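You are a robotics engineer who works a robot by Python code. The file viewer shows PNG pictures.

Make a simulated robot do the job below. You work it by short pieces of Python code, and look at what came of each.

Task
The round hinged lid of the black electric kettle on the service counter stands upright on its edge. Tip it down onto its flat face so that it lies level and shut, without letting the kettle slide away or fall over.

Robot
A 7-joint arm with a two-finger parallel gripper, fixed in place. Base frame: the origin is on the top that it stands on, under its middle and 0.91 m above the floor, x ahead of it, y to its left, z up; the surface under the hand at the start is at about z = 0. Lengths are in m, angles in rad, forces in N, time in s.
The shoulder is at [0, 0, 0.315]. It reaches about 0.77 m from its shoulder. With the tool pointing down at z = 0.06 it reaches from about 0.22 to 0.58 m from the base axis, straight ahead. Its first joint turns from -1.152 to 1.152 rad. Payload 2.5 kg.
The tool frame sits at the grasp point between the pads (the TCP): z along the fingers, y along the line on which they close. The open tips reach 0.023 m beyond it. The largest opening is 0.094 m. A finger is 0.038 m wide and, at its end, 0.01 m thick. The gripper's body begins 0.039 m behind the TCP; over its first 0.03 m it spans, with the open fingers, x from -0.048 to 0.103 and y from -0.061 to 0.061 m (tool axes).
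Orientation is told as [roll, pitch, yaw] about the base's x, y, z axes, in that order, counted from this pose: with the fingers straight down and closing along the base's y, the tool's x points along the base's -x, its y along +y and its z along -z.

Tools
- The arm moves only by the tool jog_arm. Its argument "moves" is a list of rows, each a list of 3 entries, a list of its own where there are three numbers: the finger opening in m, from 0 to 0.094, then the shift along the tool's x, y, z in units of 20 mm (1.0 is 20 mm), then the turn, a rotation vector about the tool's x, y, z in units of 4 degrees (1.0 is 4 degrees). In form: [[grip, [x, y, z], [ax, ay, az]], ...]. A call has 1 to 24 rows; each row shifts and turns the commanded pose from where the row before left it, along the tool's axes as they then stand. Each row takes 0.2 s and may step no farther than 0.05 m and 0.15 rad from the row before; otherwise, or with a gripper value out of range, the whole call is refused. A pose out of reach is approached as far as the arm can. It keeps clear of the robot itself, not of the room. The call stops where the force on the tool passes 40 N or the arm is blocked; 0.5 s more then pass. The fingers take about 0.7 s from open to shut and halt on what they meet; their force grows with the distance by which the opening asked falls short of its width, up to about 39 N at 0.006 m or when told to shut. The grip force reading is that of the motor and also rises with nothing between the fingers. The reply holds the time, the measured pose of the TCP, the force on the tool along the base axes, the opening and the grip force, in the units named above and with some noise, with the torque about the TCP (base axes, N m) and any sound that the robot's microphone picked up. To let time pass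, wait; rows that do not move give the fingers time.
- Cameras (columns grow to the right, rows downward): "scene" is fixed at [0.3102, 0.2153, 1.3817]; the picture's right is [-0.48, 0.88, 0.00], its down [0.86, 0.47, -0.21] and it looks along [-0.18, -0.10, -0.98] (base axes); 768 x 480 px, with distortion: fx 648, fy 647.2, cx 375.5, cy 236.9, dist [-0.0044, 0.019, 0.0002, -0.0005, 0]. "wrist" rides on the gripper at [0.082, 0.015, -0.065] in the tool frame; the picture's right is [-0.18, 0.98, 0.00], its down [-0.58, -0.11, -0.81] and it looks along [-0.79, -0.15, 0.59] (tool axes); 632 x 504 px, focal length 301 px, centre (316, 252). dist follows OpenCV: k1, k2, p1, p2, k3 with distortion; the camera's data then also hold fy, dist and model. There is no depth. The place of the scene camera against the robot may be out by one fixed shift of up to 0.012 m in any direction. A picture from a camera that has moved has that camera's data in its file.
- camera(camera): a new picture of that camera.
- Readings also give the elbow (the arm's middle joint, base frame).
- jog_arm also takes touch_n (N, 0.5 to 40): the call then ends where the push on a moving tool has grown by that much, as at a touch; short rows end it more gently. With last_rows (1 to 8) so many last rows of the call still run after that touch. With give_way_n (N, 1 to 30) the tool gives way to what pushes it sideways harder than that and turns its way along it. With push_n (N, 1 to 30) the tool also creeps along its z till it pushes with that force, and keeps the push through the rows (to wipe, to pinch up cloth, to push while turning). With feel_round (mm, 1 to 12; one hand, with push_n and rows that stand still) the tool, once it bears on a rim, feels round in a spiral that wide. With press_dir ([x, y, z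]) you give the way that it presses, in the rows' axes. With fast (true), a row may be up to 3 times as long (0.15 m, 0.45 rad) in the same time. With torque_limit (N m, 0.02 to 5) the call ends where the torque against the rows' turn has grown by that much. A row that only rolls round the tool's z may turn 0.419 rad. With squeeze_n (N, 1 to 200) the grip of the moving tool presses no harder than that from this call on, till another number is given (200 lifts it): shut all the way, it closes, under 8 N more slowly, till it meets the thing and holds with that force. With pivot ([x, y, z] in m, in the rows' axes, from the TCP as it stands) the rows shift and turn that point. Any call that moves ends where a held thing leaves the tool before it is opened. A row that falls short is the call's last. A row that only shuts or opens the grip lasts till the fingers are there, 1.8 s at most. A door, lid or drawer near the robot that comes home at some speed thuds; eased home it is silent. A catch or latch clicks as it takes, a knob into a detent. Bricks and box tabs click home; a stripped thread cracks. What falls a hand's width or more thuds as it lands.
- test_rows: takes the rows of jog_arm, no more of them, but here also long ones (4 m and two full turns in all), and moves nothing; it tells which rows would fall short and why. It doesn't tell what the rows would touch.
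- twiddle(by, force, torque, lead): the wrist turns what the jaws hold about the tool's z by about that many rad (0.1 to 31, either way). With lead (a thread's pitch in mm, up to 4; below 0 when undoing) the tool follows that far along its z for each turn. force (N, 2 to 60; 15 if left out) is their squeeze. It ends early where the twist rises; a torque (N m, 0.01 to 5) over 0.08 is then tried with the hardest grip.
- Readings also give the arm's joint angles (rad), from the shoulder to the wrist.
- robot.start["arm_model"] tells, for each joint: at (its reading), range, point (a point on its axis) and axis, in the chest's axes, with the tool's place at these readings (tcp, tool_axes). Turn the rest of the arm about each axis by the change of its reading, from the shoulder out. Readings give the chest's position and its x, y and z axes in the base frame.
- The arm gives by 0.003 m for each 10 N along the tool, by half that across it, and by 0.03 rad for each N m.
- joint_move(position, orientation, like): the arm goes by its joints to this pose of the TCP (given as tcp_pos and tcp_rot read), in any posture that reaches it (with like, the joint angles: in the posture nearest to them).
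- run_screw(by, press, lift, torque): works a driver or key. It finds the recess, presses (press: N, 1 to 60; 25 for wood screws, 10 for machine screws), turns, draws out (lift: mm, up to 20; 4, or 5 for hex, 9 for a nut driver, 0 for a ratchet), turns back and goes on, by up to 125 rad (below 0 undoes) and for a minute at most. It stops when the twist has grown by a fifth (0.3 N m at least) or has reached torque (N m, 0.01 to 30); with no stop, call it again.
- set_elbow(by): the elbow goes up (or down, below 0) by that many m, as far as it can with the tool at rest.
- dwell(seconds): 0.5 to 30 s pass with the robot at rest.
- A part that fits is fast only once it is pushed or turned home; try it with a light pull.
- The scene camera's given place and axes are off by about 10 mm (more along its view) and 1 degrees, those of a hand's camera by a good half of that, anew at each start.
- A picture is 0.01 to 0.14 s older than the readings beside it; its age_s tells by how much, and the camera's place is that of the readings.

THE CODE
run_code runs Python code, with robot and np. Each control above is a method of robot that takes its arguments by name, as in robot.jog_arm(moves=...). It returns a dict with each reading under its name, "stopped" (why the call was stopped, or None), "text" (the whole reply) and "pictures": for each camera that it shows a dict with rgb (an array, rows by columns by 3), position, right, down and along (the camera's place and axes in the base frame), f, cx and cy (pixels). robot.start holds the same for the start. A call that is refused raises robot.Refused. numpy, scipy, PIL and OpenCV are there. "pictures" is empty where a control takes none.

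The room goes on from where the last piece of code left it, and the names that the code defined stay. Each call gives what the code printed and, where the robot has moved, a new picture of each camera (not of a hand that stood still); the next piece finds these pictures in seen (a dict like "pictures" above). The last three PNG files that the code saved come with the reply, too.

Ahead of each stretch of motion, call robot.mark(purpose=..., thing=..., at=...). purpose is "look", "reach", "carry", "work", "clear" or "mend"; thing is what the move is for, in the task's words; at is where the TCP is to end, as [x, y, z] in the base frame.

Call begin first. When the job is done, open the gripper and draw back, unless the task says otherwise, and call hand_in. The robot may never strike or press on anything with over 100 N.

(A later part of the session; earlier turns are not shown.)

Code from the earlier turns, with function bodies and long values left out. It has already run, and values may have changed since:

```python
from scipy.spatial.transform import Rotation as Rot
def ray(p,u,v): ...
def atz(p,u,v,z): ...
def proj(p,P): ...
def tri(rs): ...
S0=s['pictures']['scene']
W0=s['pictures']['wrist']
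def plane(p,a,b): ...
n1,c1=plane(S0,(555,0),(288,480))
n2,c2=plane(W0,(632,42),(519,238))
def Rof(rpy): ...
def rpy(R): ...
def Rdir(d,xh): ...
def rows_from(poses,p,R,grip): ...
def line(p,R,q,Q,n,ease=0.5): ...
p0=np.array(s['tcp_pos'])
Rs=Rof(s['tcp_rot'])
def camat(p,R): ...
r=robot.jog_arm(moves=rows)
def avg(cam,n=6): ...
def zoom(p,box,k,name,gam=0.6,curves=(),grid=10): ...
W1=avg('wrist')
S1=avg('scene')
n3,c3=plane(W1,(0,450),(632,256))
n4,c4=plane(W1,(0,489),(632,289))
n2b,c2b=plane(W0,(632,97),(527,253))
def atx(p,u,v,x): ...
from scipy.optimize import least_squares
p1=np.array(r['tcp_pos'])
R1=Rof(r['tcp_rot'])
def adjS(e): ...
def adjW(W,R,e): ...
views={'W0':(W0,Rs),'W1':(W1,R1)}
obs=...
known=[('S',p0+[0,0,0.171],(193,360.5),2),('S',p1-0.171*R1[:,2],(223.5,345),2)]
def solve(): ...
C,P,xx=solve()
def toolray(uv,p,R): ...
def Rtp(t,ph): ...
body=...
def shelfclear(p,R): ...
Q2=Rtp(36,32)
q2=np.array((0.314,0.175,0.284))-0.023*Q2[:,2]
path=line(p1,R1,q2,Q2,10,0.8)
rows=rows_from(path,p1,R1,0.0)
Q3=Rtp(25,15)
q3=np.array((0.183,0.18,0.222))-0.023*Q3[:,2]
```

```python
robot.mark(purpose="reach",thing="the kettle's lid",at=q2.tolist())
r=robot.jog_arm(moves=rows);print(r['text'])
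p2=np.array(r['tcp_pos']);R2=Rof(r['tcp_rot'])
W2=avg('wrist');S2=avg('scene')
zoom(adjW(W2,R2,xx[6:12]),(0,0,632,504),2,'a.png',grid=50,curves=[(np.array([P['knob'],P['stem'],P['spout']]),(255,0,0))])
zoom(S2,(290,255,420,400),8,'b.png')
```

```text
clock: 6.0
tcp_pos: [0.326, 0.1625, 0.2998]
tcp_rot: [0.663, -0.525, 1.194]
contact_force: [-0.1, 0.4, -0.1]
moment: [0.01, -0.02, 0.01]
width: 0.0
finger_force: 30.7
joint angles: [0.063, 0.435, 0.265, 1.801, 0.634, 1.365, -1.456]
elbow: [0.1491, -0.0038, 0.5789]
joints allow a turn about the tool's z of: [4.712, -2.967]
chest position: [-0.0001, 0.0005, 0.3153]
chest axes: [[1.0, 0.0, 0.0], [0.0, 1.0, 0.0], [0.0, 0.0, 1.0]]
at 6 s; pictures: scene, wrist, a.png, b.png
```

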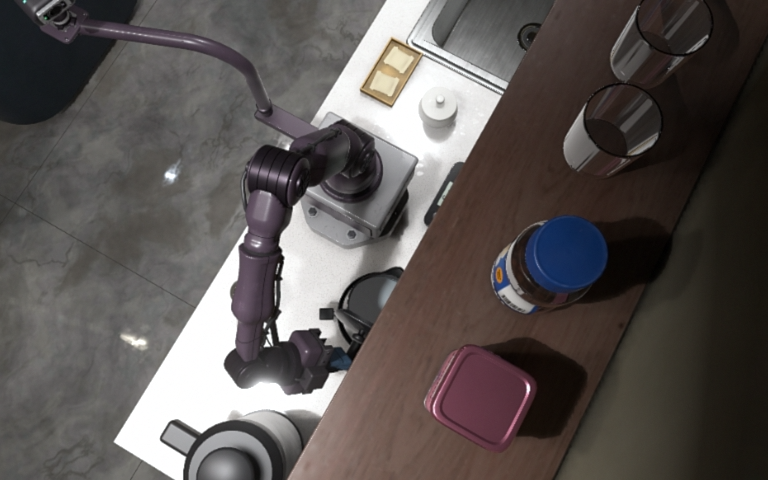

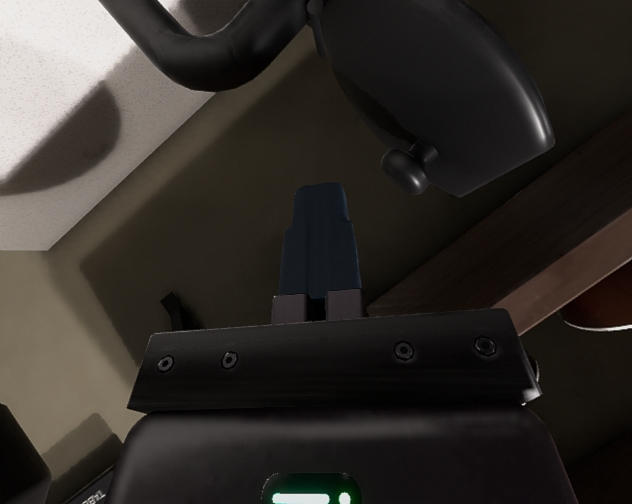

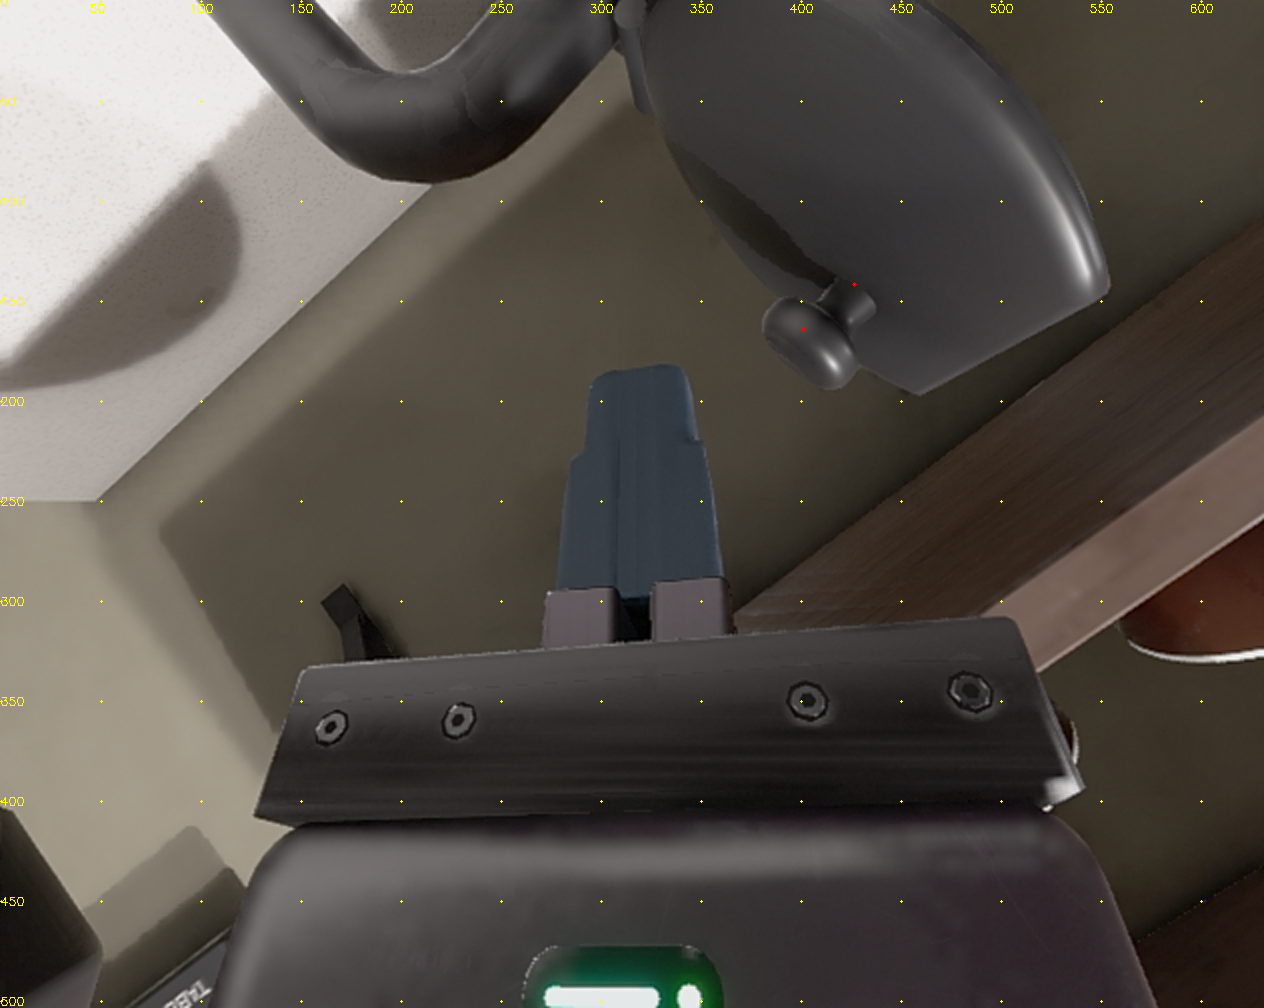

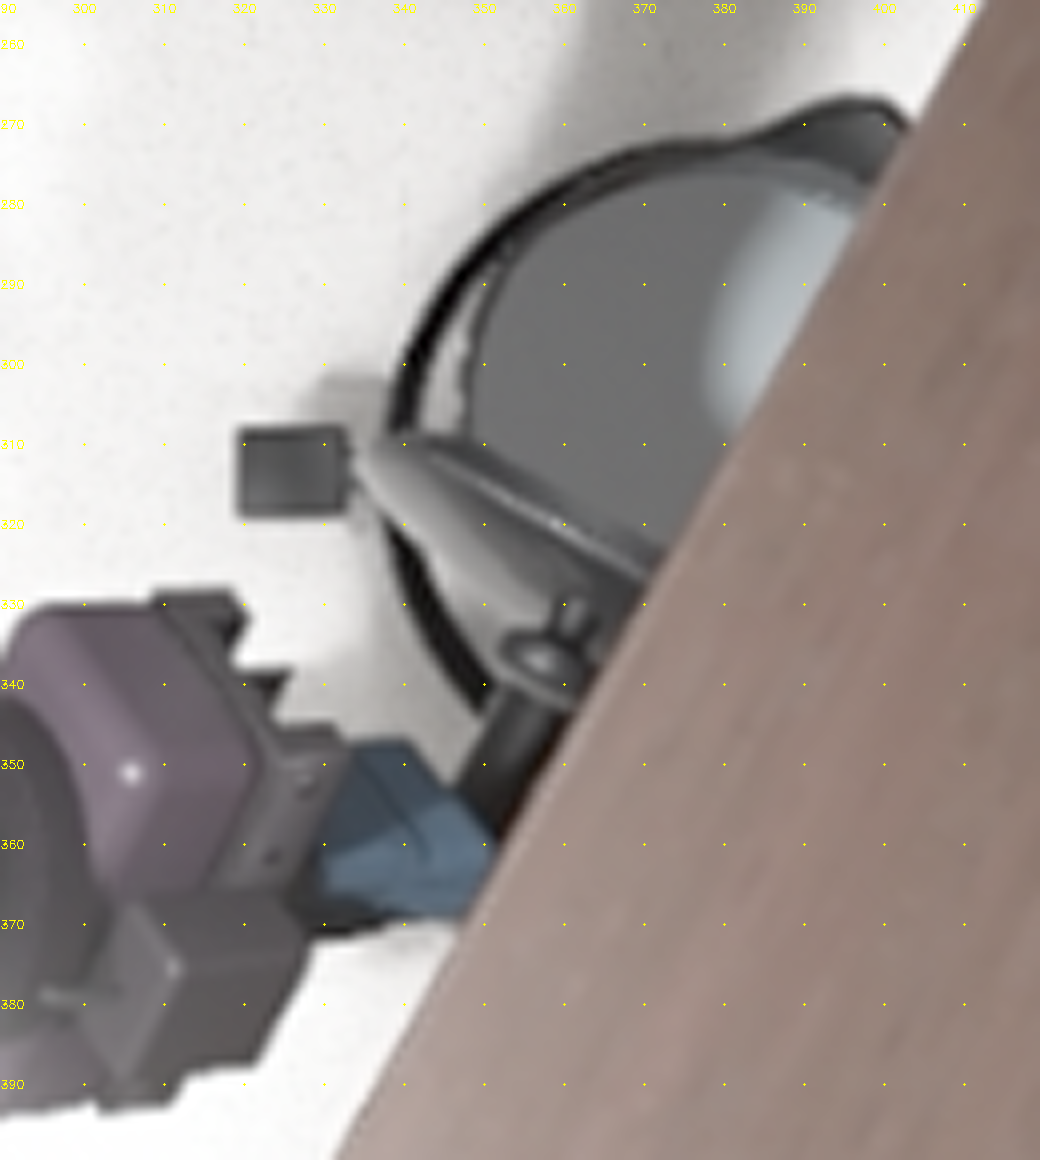

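```python
views['W2']=(W2,R2)
obs['knob']['W2']=(405,171);obs['stem']['W2']=(427,147);obs['bs']['W2']=(48,250)
obs['ln']={'W1':(412,222),'W2':(551,145)};obs['lf']={'W1':(397,276),'W2':(459,196)}
obs['hn']={'W1':(349,170),'W2':(314,6)};obs['hf']={'W1':(350,196),'W2':(322,52)}
known=known[:2]+[('S',p2+R2@[0.018,0.009,0.023],(340,347),2),('S',p2+R2@[-0.018,0.009,0.023],(351,359),2),('W2',p2+R2@[0.018,0,0.023],(319,183),5)]
C,P,xx=solve()
print([proj(C[k],Q) for k,Q,_,_ in known])
for z in(0.195,0.2,0.205,0.21):
    Pp=np.array([atz(C['W1'],u,v,z) for u,v in [(354,160),(363,146),(378,131),(400,117),(422,111),(440,115),(450,124),(441,169),(424,185),(410,193)]])
    A=np.c_[2*Pp[:,:2],np.ones(len(Pp))];c=np.linalg.lstsq(A,(Pp[:,:2]**2).sum(1),rcond=None)[0];print(z,c[:2],np.sqrt(c[2]+c[:2]@c[:2]))
print([p2+R2@[a,b,0.023] for a in(.019,-.019) for b in(.01,-.01)])
```

```text
cost 22.522814656273827 cam [-0.0086  0.0159  0.0137  0.005  -0.0127  0.01    0.0134 -0.002  -0.0052
  0.0029  0.0031 -0.0069] shelf [0.2026 0.3733 0.3957]
spout [0.1238 0.1797 0.2067]
knob [0.2775 0.1815 0.2913]
stem [0.2639 0.1814 0.2892]
sw [0.262  0.0886 0.0403]
corner [ 0.7028 -0.1686  0.0006]
fs1 [ 0.54   -0.0185  0.3024]
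fs2 [ 0.5765 -0.0203  0.2974]
bs [0.696  0.4444 0.0082]
ln [0.2529 0.1391 0.3168]
lf [0.2522 0.2234 0.3168]
hn [0.2661 0.1697 0.2136]
hf [0.2584 0.2262 0.1972]
[array([194.2755, 360.3609]), array([224.8586, 344.5663]), array([340.499 , 345.0927]), array([351.6428, 359.4056]), array([318.4527, 180.5933])]
0.195 [0.1962 0.1966] 0.06112651847979667
0.2 [0.1992 0.1916] 0.05987440691611845
0.205 [0.2023 0.1867] 0.05862229535243933
0.21 [0.2054 0.1818] 0.05737018378876118
[array([0.3017, 0.1609, 0.2799]), array([0.3186, 0.1608, 0.2693]), array([0.3138, 0.1915, 0.299 ]), array([0.3307, 0.1914, 0.2883])]
at 6 s; pictures: none, as the robot has not moved
```

```python
H=np.array([0.263,0.1815,0.211]);K0=np.array([0.2775,0.1815,0.2895])
def lidR(a):return Rot.from_rotvec([0,-np.radians(a),0]).as_matrix()
th=np.linspace(0,2*np.pi,36);core=np.c_[0*th,0.007*np.cos(th),0.007*np.sin(th)]@lidR(5).T
def gap(p,R,a):
    X=(H+(K0-H+core)@lidR(a).T-p)@R
    D=np.maximum(np.abs(X-[0,0,0])-[0.019,0.01,0.023],0);return np.linalg.norm(D,axis=1).min()-0.005
def arc(a):
    f=np.clip(a/85,0,1);R=Rtp(36-11*f**2,29-19*f)
    n=lidR(a+5)@[1,0,0];K=H+lidR(a)@(K0-H)
    c=np.array([0.002,0.01-0.008*f**2,0.023])
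    for h in np.arange(0.03,0,-0.0002):
        p=K+[0,-0.008,0]+h*n-R@c
        if gap(p,R,a)<=0:break
    return p,R
for a in range(0,95,10):
    p,R=arc(a);print(a,p,round(shelfclear(p,R),3),np.linalg.norm(p-0.171*R[:,2]-[0,0,0.315]).round(3))
path=line(p2,R2,*arc(0),3,0)+[arc(a) for a in range(5,91,5)]
print(robot.test_rows(moves=rows_from(path,p2,R2,0.0))['text'])
```

```text
0 [0.3006 0.1616 0.3024] 0.021 0.388
10 [0.2862 0.1617 0.3054] 0.021 0.372
20 [0.2716 0.1618 0.3062] 0.02 0.356
30 [0.2568 0.1621 0.3046] 0.019 0.339
40 [0.2424 0.1625 0.3008] 0.017 0.322
50 [0.2287 0.1629 0.2946] 0.016 0.306
60 [0.2159 0.1635 0.2861] 0.014 0.29
70 [0.2048 0.1643 0.2758] 0.018 0.275
80 [0.1957 0.1651 0.2644] 0.022 0.262
90 [0.1897 0.1656 0.2521] 0.025 0.252
every row is in reach
at 6 s; pictures: scene, wrist
```

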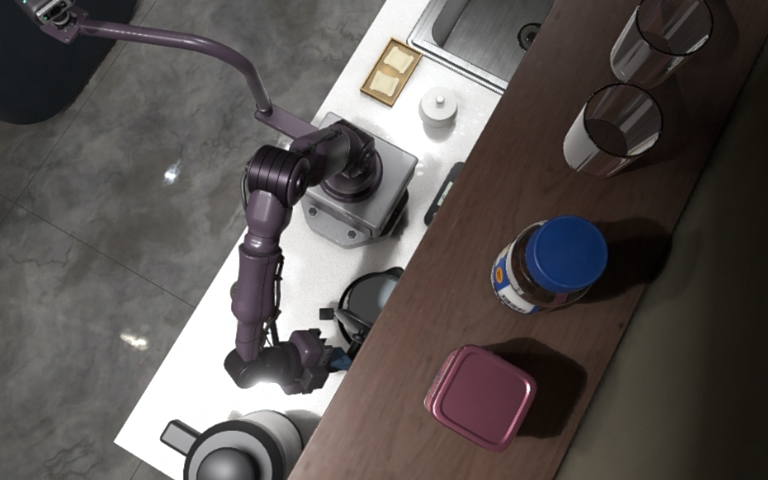

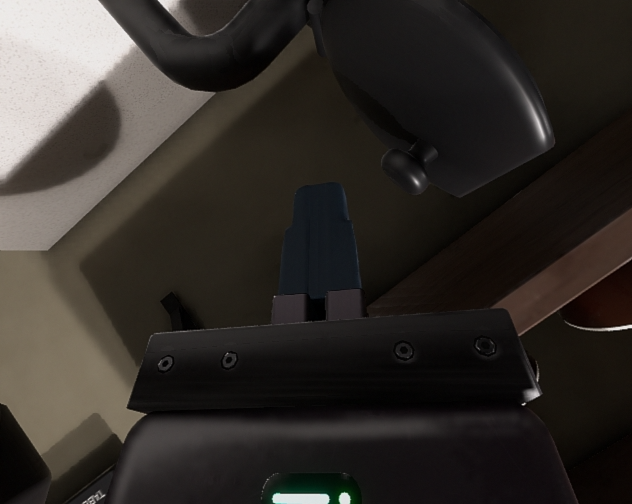

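```python
path=line(p2,R2,*arc(0),3,0)+[arc(a) for a in range(5,46,5)]
robot.mark(purpose="work",thing="the kettle's lid",at=path[-1][0].tolist())
r=robot.jog_arm(moves=rows_from(path,p2,R2,0.0),touch_n=3.5);print(r['text'])
p3=np.array(r['tcp_pos']);R3=Rof(r['tcp_rot'])
W3=avg('wrist');S3=avg('scene')
LP=np.array([P[k] for k in('knob','stem','ln','lf')])
zoom(adjW(W3,R3,xx[6:12]),(0,0,632,504),2,'a.png',grid=50,curves=[(H+(LP-H)@lidR(45).T,(255,0,0)),(H+(LP-H)@lidR(85).T,(0,255,0))])
zoom(S3,(290,255,420,400),8,'b.png')
```

```text
clock: 10.1
tcp_pos: [0.2345, 0.1625, 0.2988]
tcp_rot: [0.392, -0.534, 1.365]
contact_force: [0.1, 0.0, -0.5]
moment: [-0.02, -0.01, -0.02]
width: 0.0
finger_force: 30.7
joint angles: [0.058, 0.07, 0.311, 2.227, 0.689, 1.121, -1.614]
elbow: [0.0485, 0.008, 0.6103]
joints allow a turn about the tool's z of: [4.538, -1.396]
chest position: [-0.0001, 0.0005, 0.3153]
chest axes: [[1.0, 0.0, 0.0], [0.0, 1.0, 0.0], [0.0, 0.0, 1.0]]
heard: click
at 10 s; pictures: scene, wrist, a.png, b.png
```

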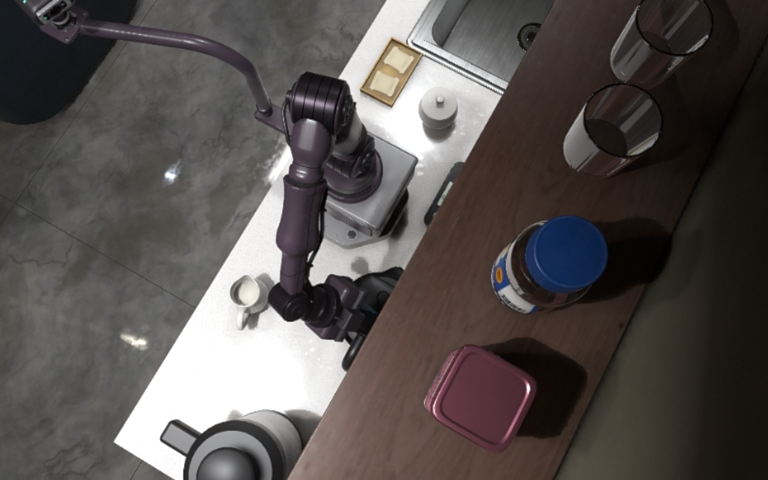

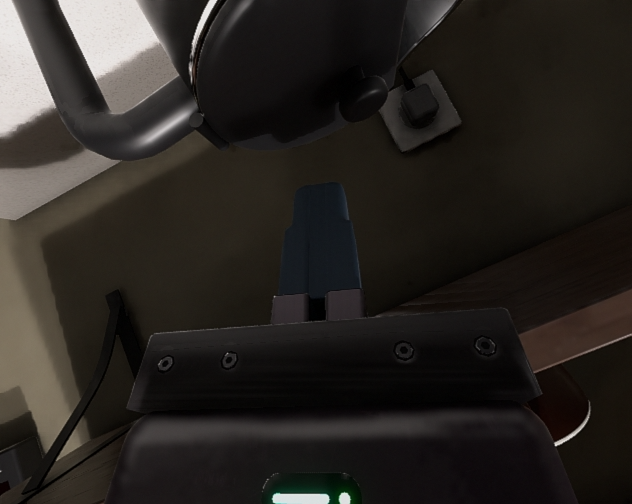

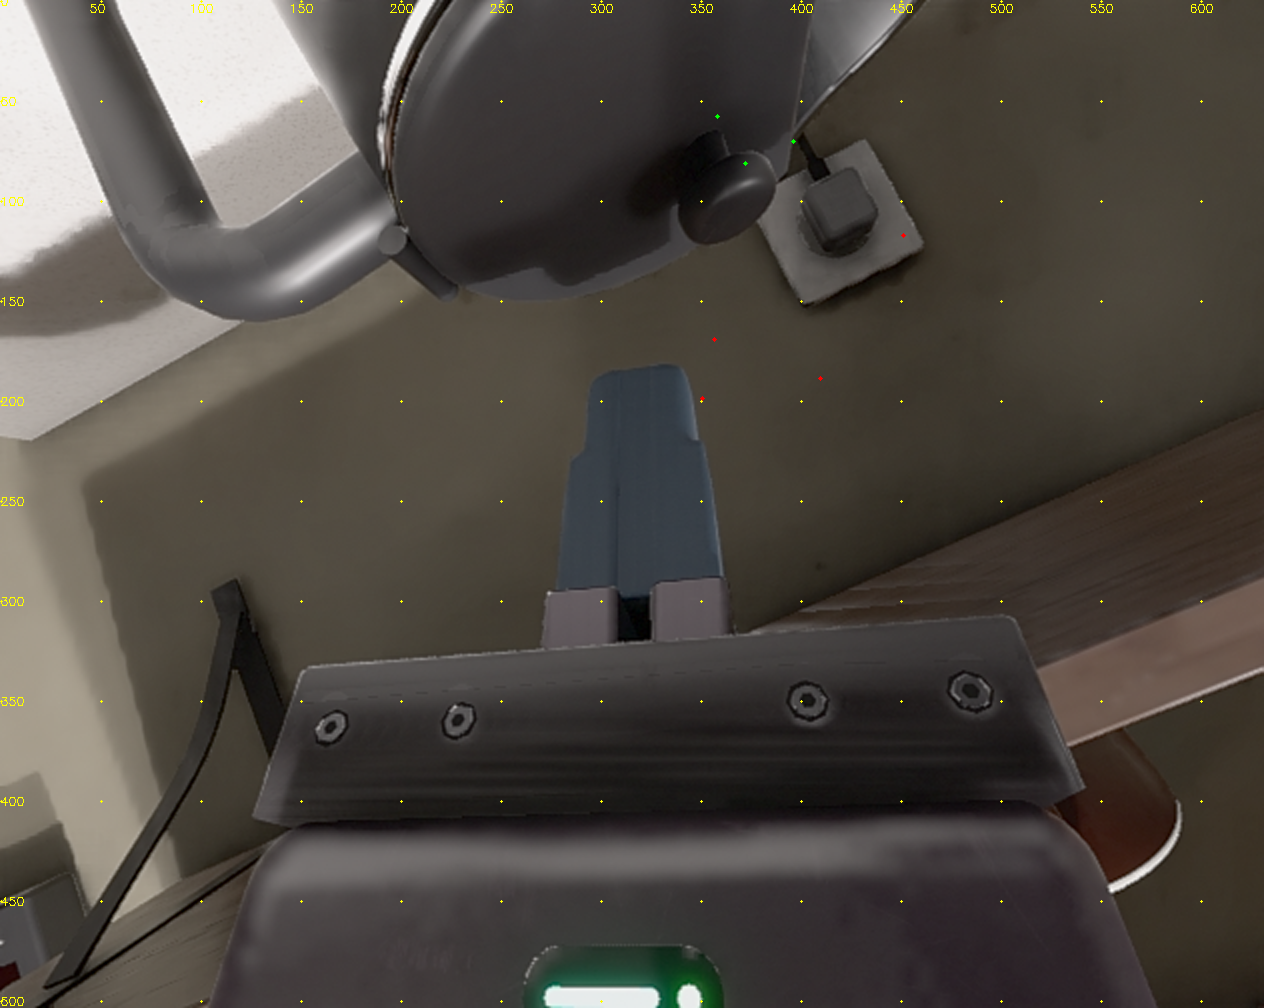

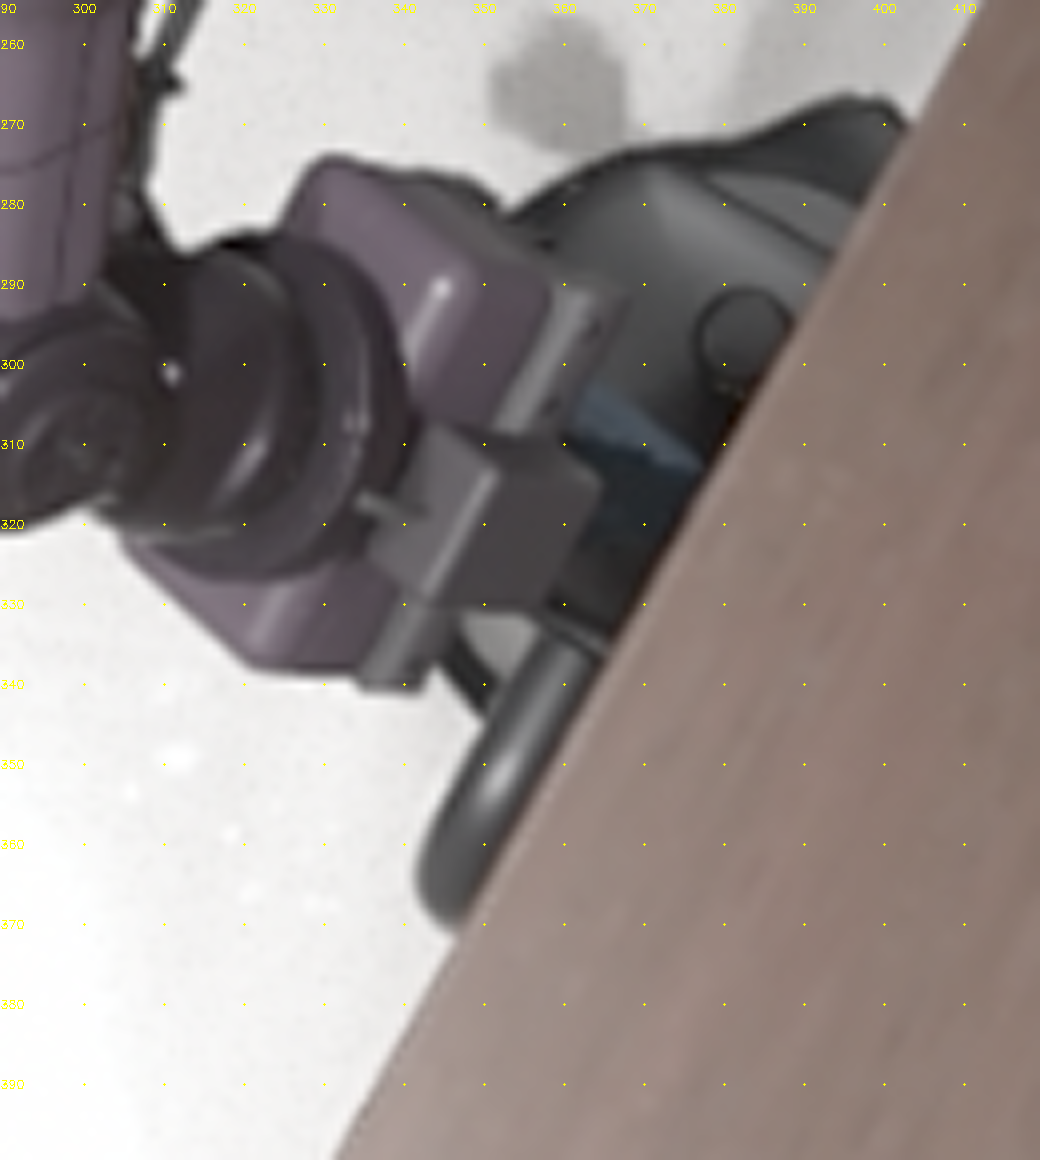

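```python
views['W3']=(W3,R3)
obs['hn']['W3']=(195.5,119.5);obs['hf']['W3']=(223,144);obs['bs']['W3']=(15,219)
obs['k2']={'S':(382.5,296.5),'W3':(363,98)}
obs['so1']={'W1':(462,243),'W3':(462,122)};obs['so2']={'W1':(420,256),'W3':(403,153)}
C,P,xx=solve()
Hn=(P['hn']+P['hf'])/2
a=P['knob']-Hn;b=P['k2']-Hn
ang=np.degrees(np.arctan2(b[2],b[0])-np.arctan2(a[2],a[0]));print(Hn,np.hypot(a[0],a[2]),np.hypot(b[0],b[2]),ang)
LP=np.array([P[k] for k in('knob','stem','ln','lf')]);LC=Hn+(LP-Hn)@lidR(ang).T;print(LC)
zr=P['spout'][2]
rim=np.array([atz(C['W1'],u,v,zr) for u,v in [(354,160),(363,146),(378,131),(400,117),(422,111),(440,115),(450,124),(471,141),(465,154),(453,163),(441,171),(424,186),(410,194)]])
zoom(C['W3'],(170,0,480,170),4,'a.png',grid=20,curves=[(LC,(255,0,0)),(rim,(0,255,0))])
```

```text
cost 34.13897276946589 cam [-0.0072  0.0154  0.0128  0.0054 -0.0107  0.011   0.0137 -0.0013 -0.004
  0.0026  0.0037 -0.0062] shelf [0.2031 0.372  0.3944]
spout [0.1228 0.1794 0.2055]
knob [0.2766 0.1809 0.2907]
stem [0.2631 0.1807 0.2887]
sw [0.2608 0.0884 0.0383]
corner [ 0.7012 -0.1676  0.0005]
fs1 [ 0.5394 -0.018   0.3011]
fs2 [ 0.5759 -0.0198  0.2961]
bs [0.6988 0.4495 0.0026]
ln [0.2525 0.1384 0.3161]
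lf [0.2517 0.2222 0.3161]
hn [0.2647 0.1703 0.2133]
hf [0.2649 0.2018 0.2121]
k2 [0.1903 0.1821 0.2367]
so1 [0.0356 0.4326 0.1926]
so2 [0.1131 0.4435 0.1907]
[0.2648 0.1861 0.2127] 0.07891248642525062 0.07830110880344791 80.72262848078935
[[0.1897 0.1809 0.2369]
 [0.1895 0.1807 0.2233]
 [0.1608 0.1384 0.2171]
 [0.1607 0.2222 0.2163]]
at 10 s; pictures: a.png
```

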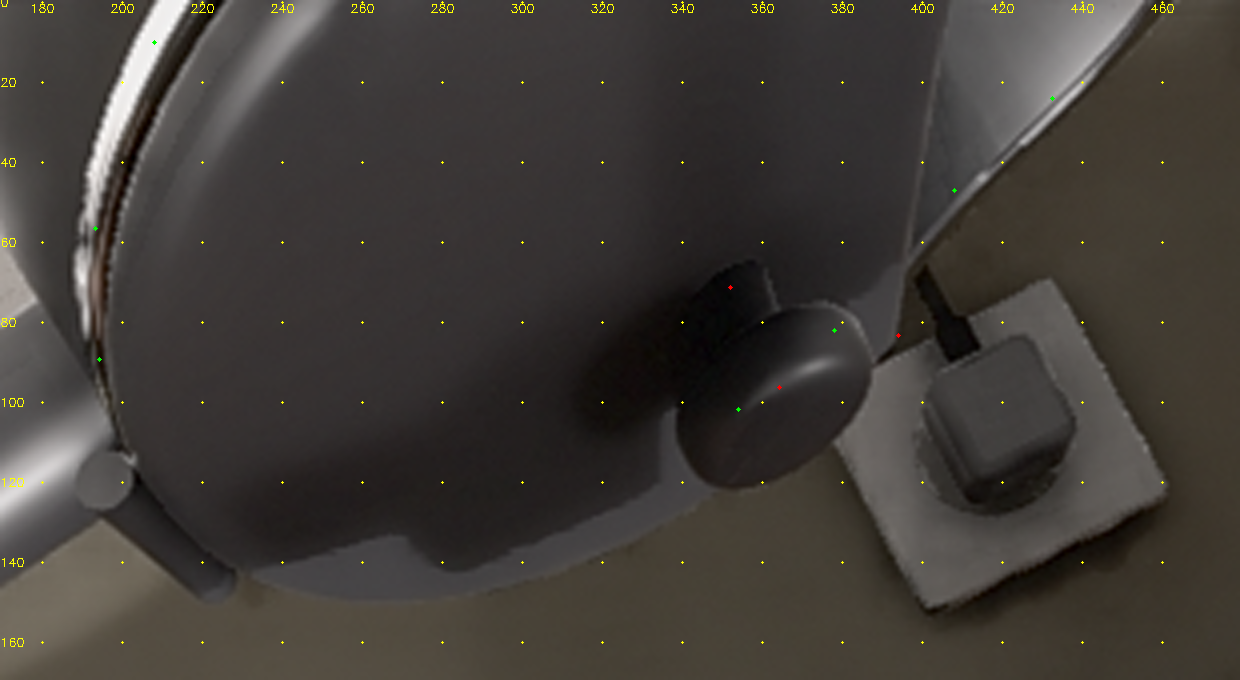

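```python
# fit a rounded disc to the knob head's outline, and the lid's edge circle
kn=np.array([(339,104),(341,114),(347,120.5),(354,122),(366,118.5),(378,109),(386,97),(387,88),(382,78),(373,74.5),(364,77)],float)
tt=np.linspace(0,2*np.pi,240)
def raydist(c,uv,X):
    o,d=ray(c,*uv);return np.linalg.norm(np.cross(X-o,d),axis=1).min()
def ring(c,rad,tilt):return c+np.c_[rad*np.cos(tt),rad*np.sin(tt),0*tt]@lidR(-tilt).T
L=least_squares(lambda x:[1000*(raydist(C['W3'],uv,ring(np.array([x[0],0.1815,x[1]]),x[2],x[4]))-x[3]) for uv in kn],[0.19,0.2367,0.008,0.004,0],x_scale=[.001,.001,.001,.001,1]);print('knob',L.x,L.fun)
tt=np.linspace(0,2*np.pi,1440)
ol=np.array([(226,0),(214,20),(205,40),(199,60),(196.5,80),(198.5,100),(240,146),(265,149.5),(300,145),(320,138),(340,127)],float)
L=least_squares(lambda x:[1000*(raydist(C['W3'],uv,ring(np.array([x[0],0.1812,x[1]]),x[2],x[3]))-0.003) for uv in ol]+[1000*(x[2]-0.056)],[0.205,0.212,0.055,0],x_scale=[.001,.001,.001,1]);print('lid',L.x,L.fun)
```

```text
knob [ 0.1908  0.2377  0.0066  0.0052 -3.439 ] [ 0.1588 -0.1338 -0.0071  0.0289  0.0806 -0.073   0.0169 -0.0382  0.0243
  0.1216 -0.1791]
lid [0.2068 0.2145 0.057  3.3659] [-1.324  -0.6343 -0.0464  0.3679  0.5098  0.1077 -0.4545  0.3435  0.8163
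  0.61   -0.3596  1.0359]
at 10 s; pictures: none, as the robot has not moved
```

```python
q4=np.array([0.265,0.035,0.335]);Q4=Rtp(20,22)
path=line(p3,R3,q4,Q4,8,0.7)
assert min(shelfclear(*a) for a in path)>0.015
robot.mark(purpose="clear",thing="the kettle's lid",at=q4.tolist())
r=robot.jog_arm(moves=rows_from(path,p3,R3,[0,0.015,0.03,0.048,0.066,0.082,0.094,0.094]));print(r['text'])
p4=np.array(r['tcp_pos']);R4=Rof(r['tcp_rot'])
W4=avg('wrist');S4=avg('scene');c4=adjW(W4,R4,xx[6:12])
u,v=proj(c4,[0.2,0.17,0.21]).astype(int)
zoom(c4,(u-110,max(v-90,0),u+110,v+70),6,'a.png',grid=20)
zoom(S4,(310,255,420,380),9,'b.png')
```

```text
clock: 12.1
tcp_pos: [0.2651, 0.0346, 0.3352]
tcp_rot: [0.405, -0.322, 1.43]
contact_force: [-0.9, 0.1, 0.4]
moment: [-0.02, 0.02, -0.02]
width: 0.0941
finger_force: 0.0
joint angles: [0.213, 0.084, 0.145, 2.018, 0.316, 1.449, -1.669]
elbow: [0.0515, -0.0059, 0.6112]
joints allow a turn about the tool's z of: [4.712, -1.222]
chest position: [-0.0001, 0.0005, 0.3153]
chest axes: [[1.0, 0.0, 0.0], [0.0, 1.0, 0.0], [0.0, 0.0, 1.0]]
at 12 s; pictures: scene, wrist, a.png, b.png
```

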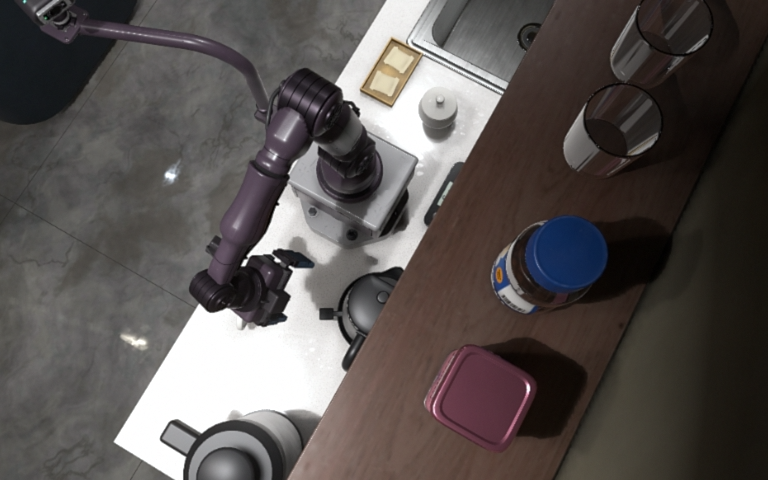

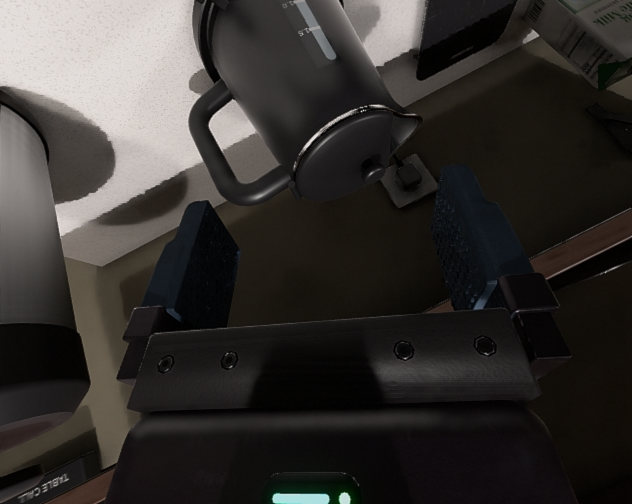

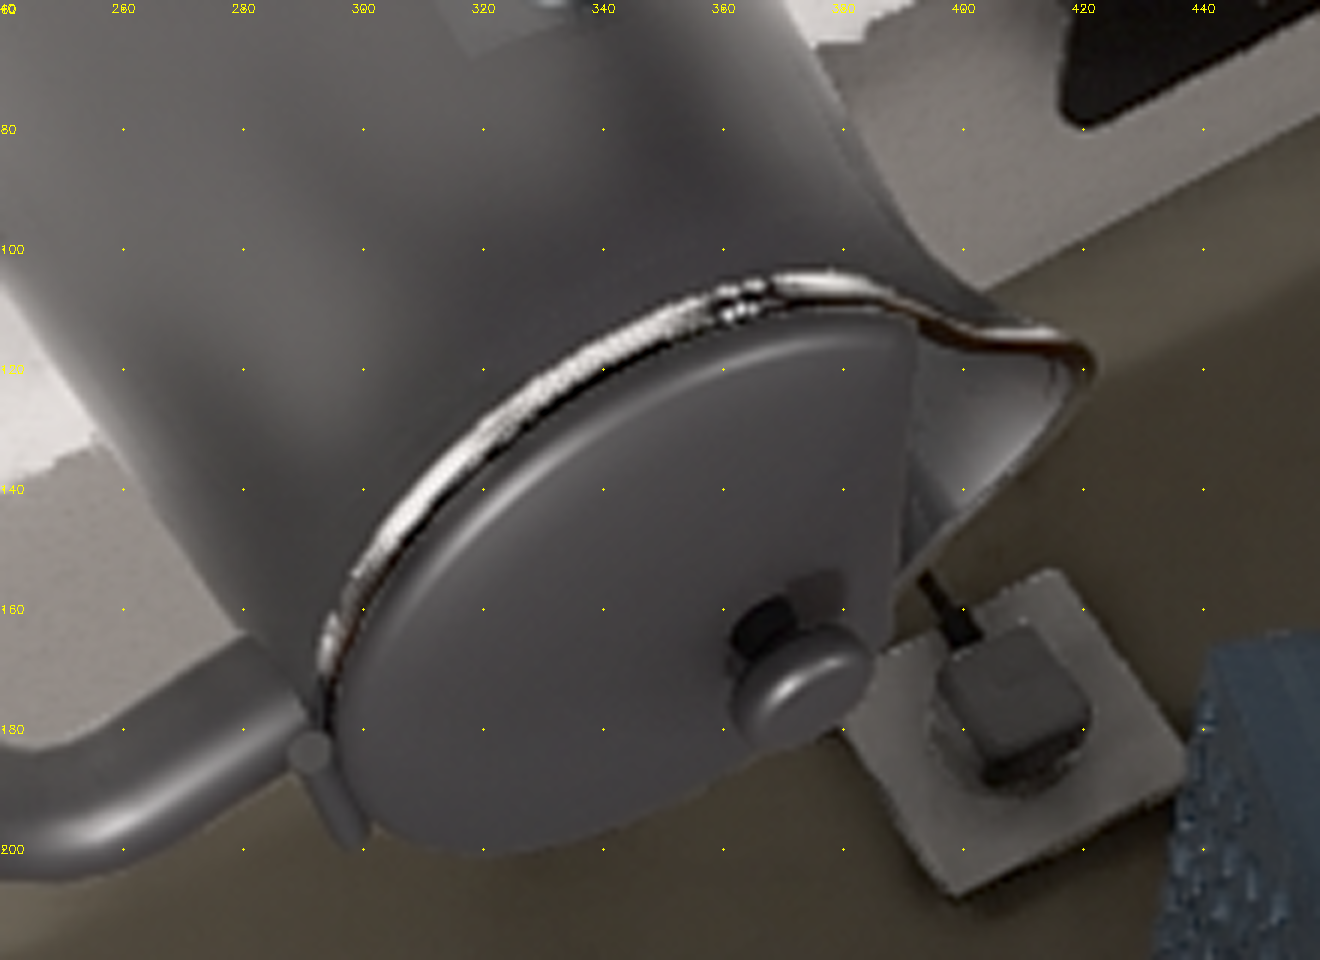

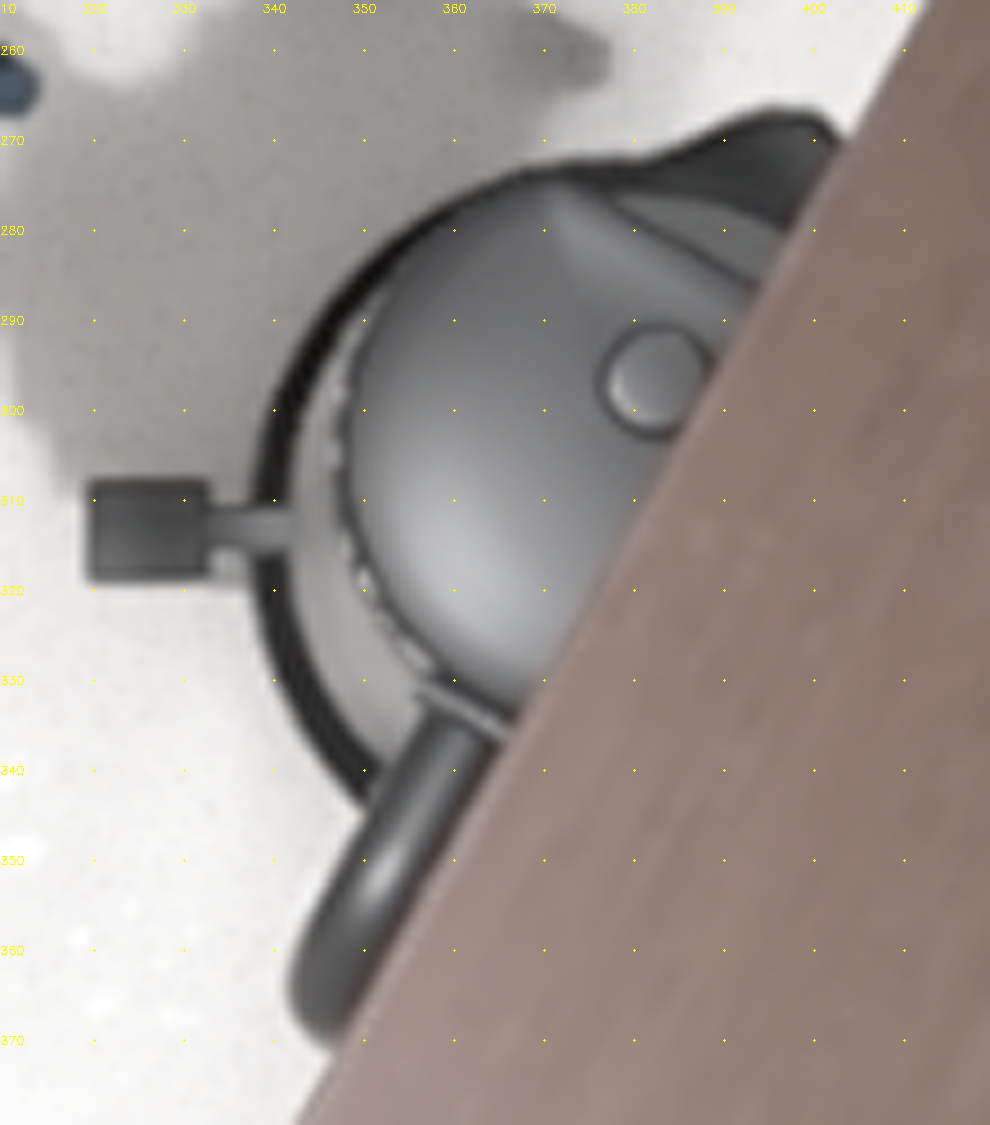

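Request:
hand_in()

```text
Handed in.
```

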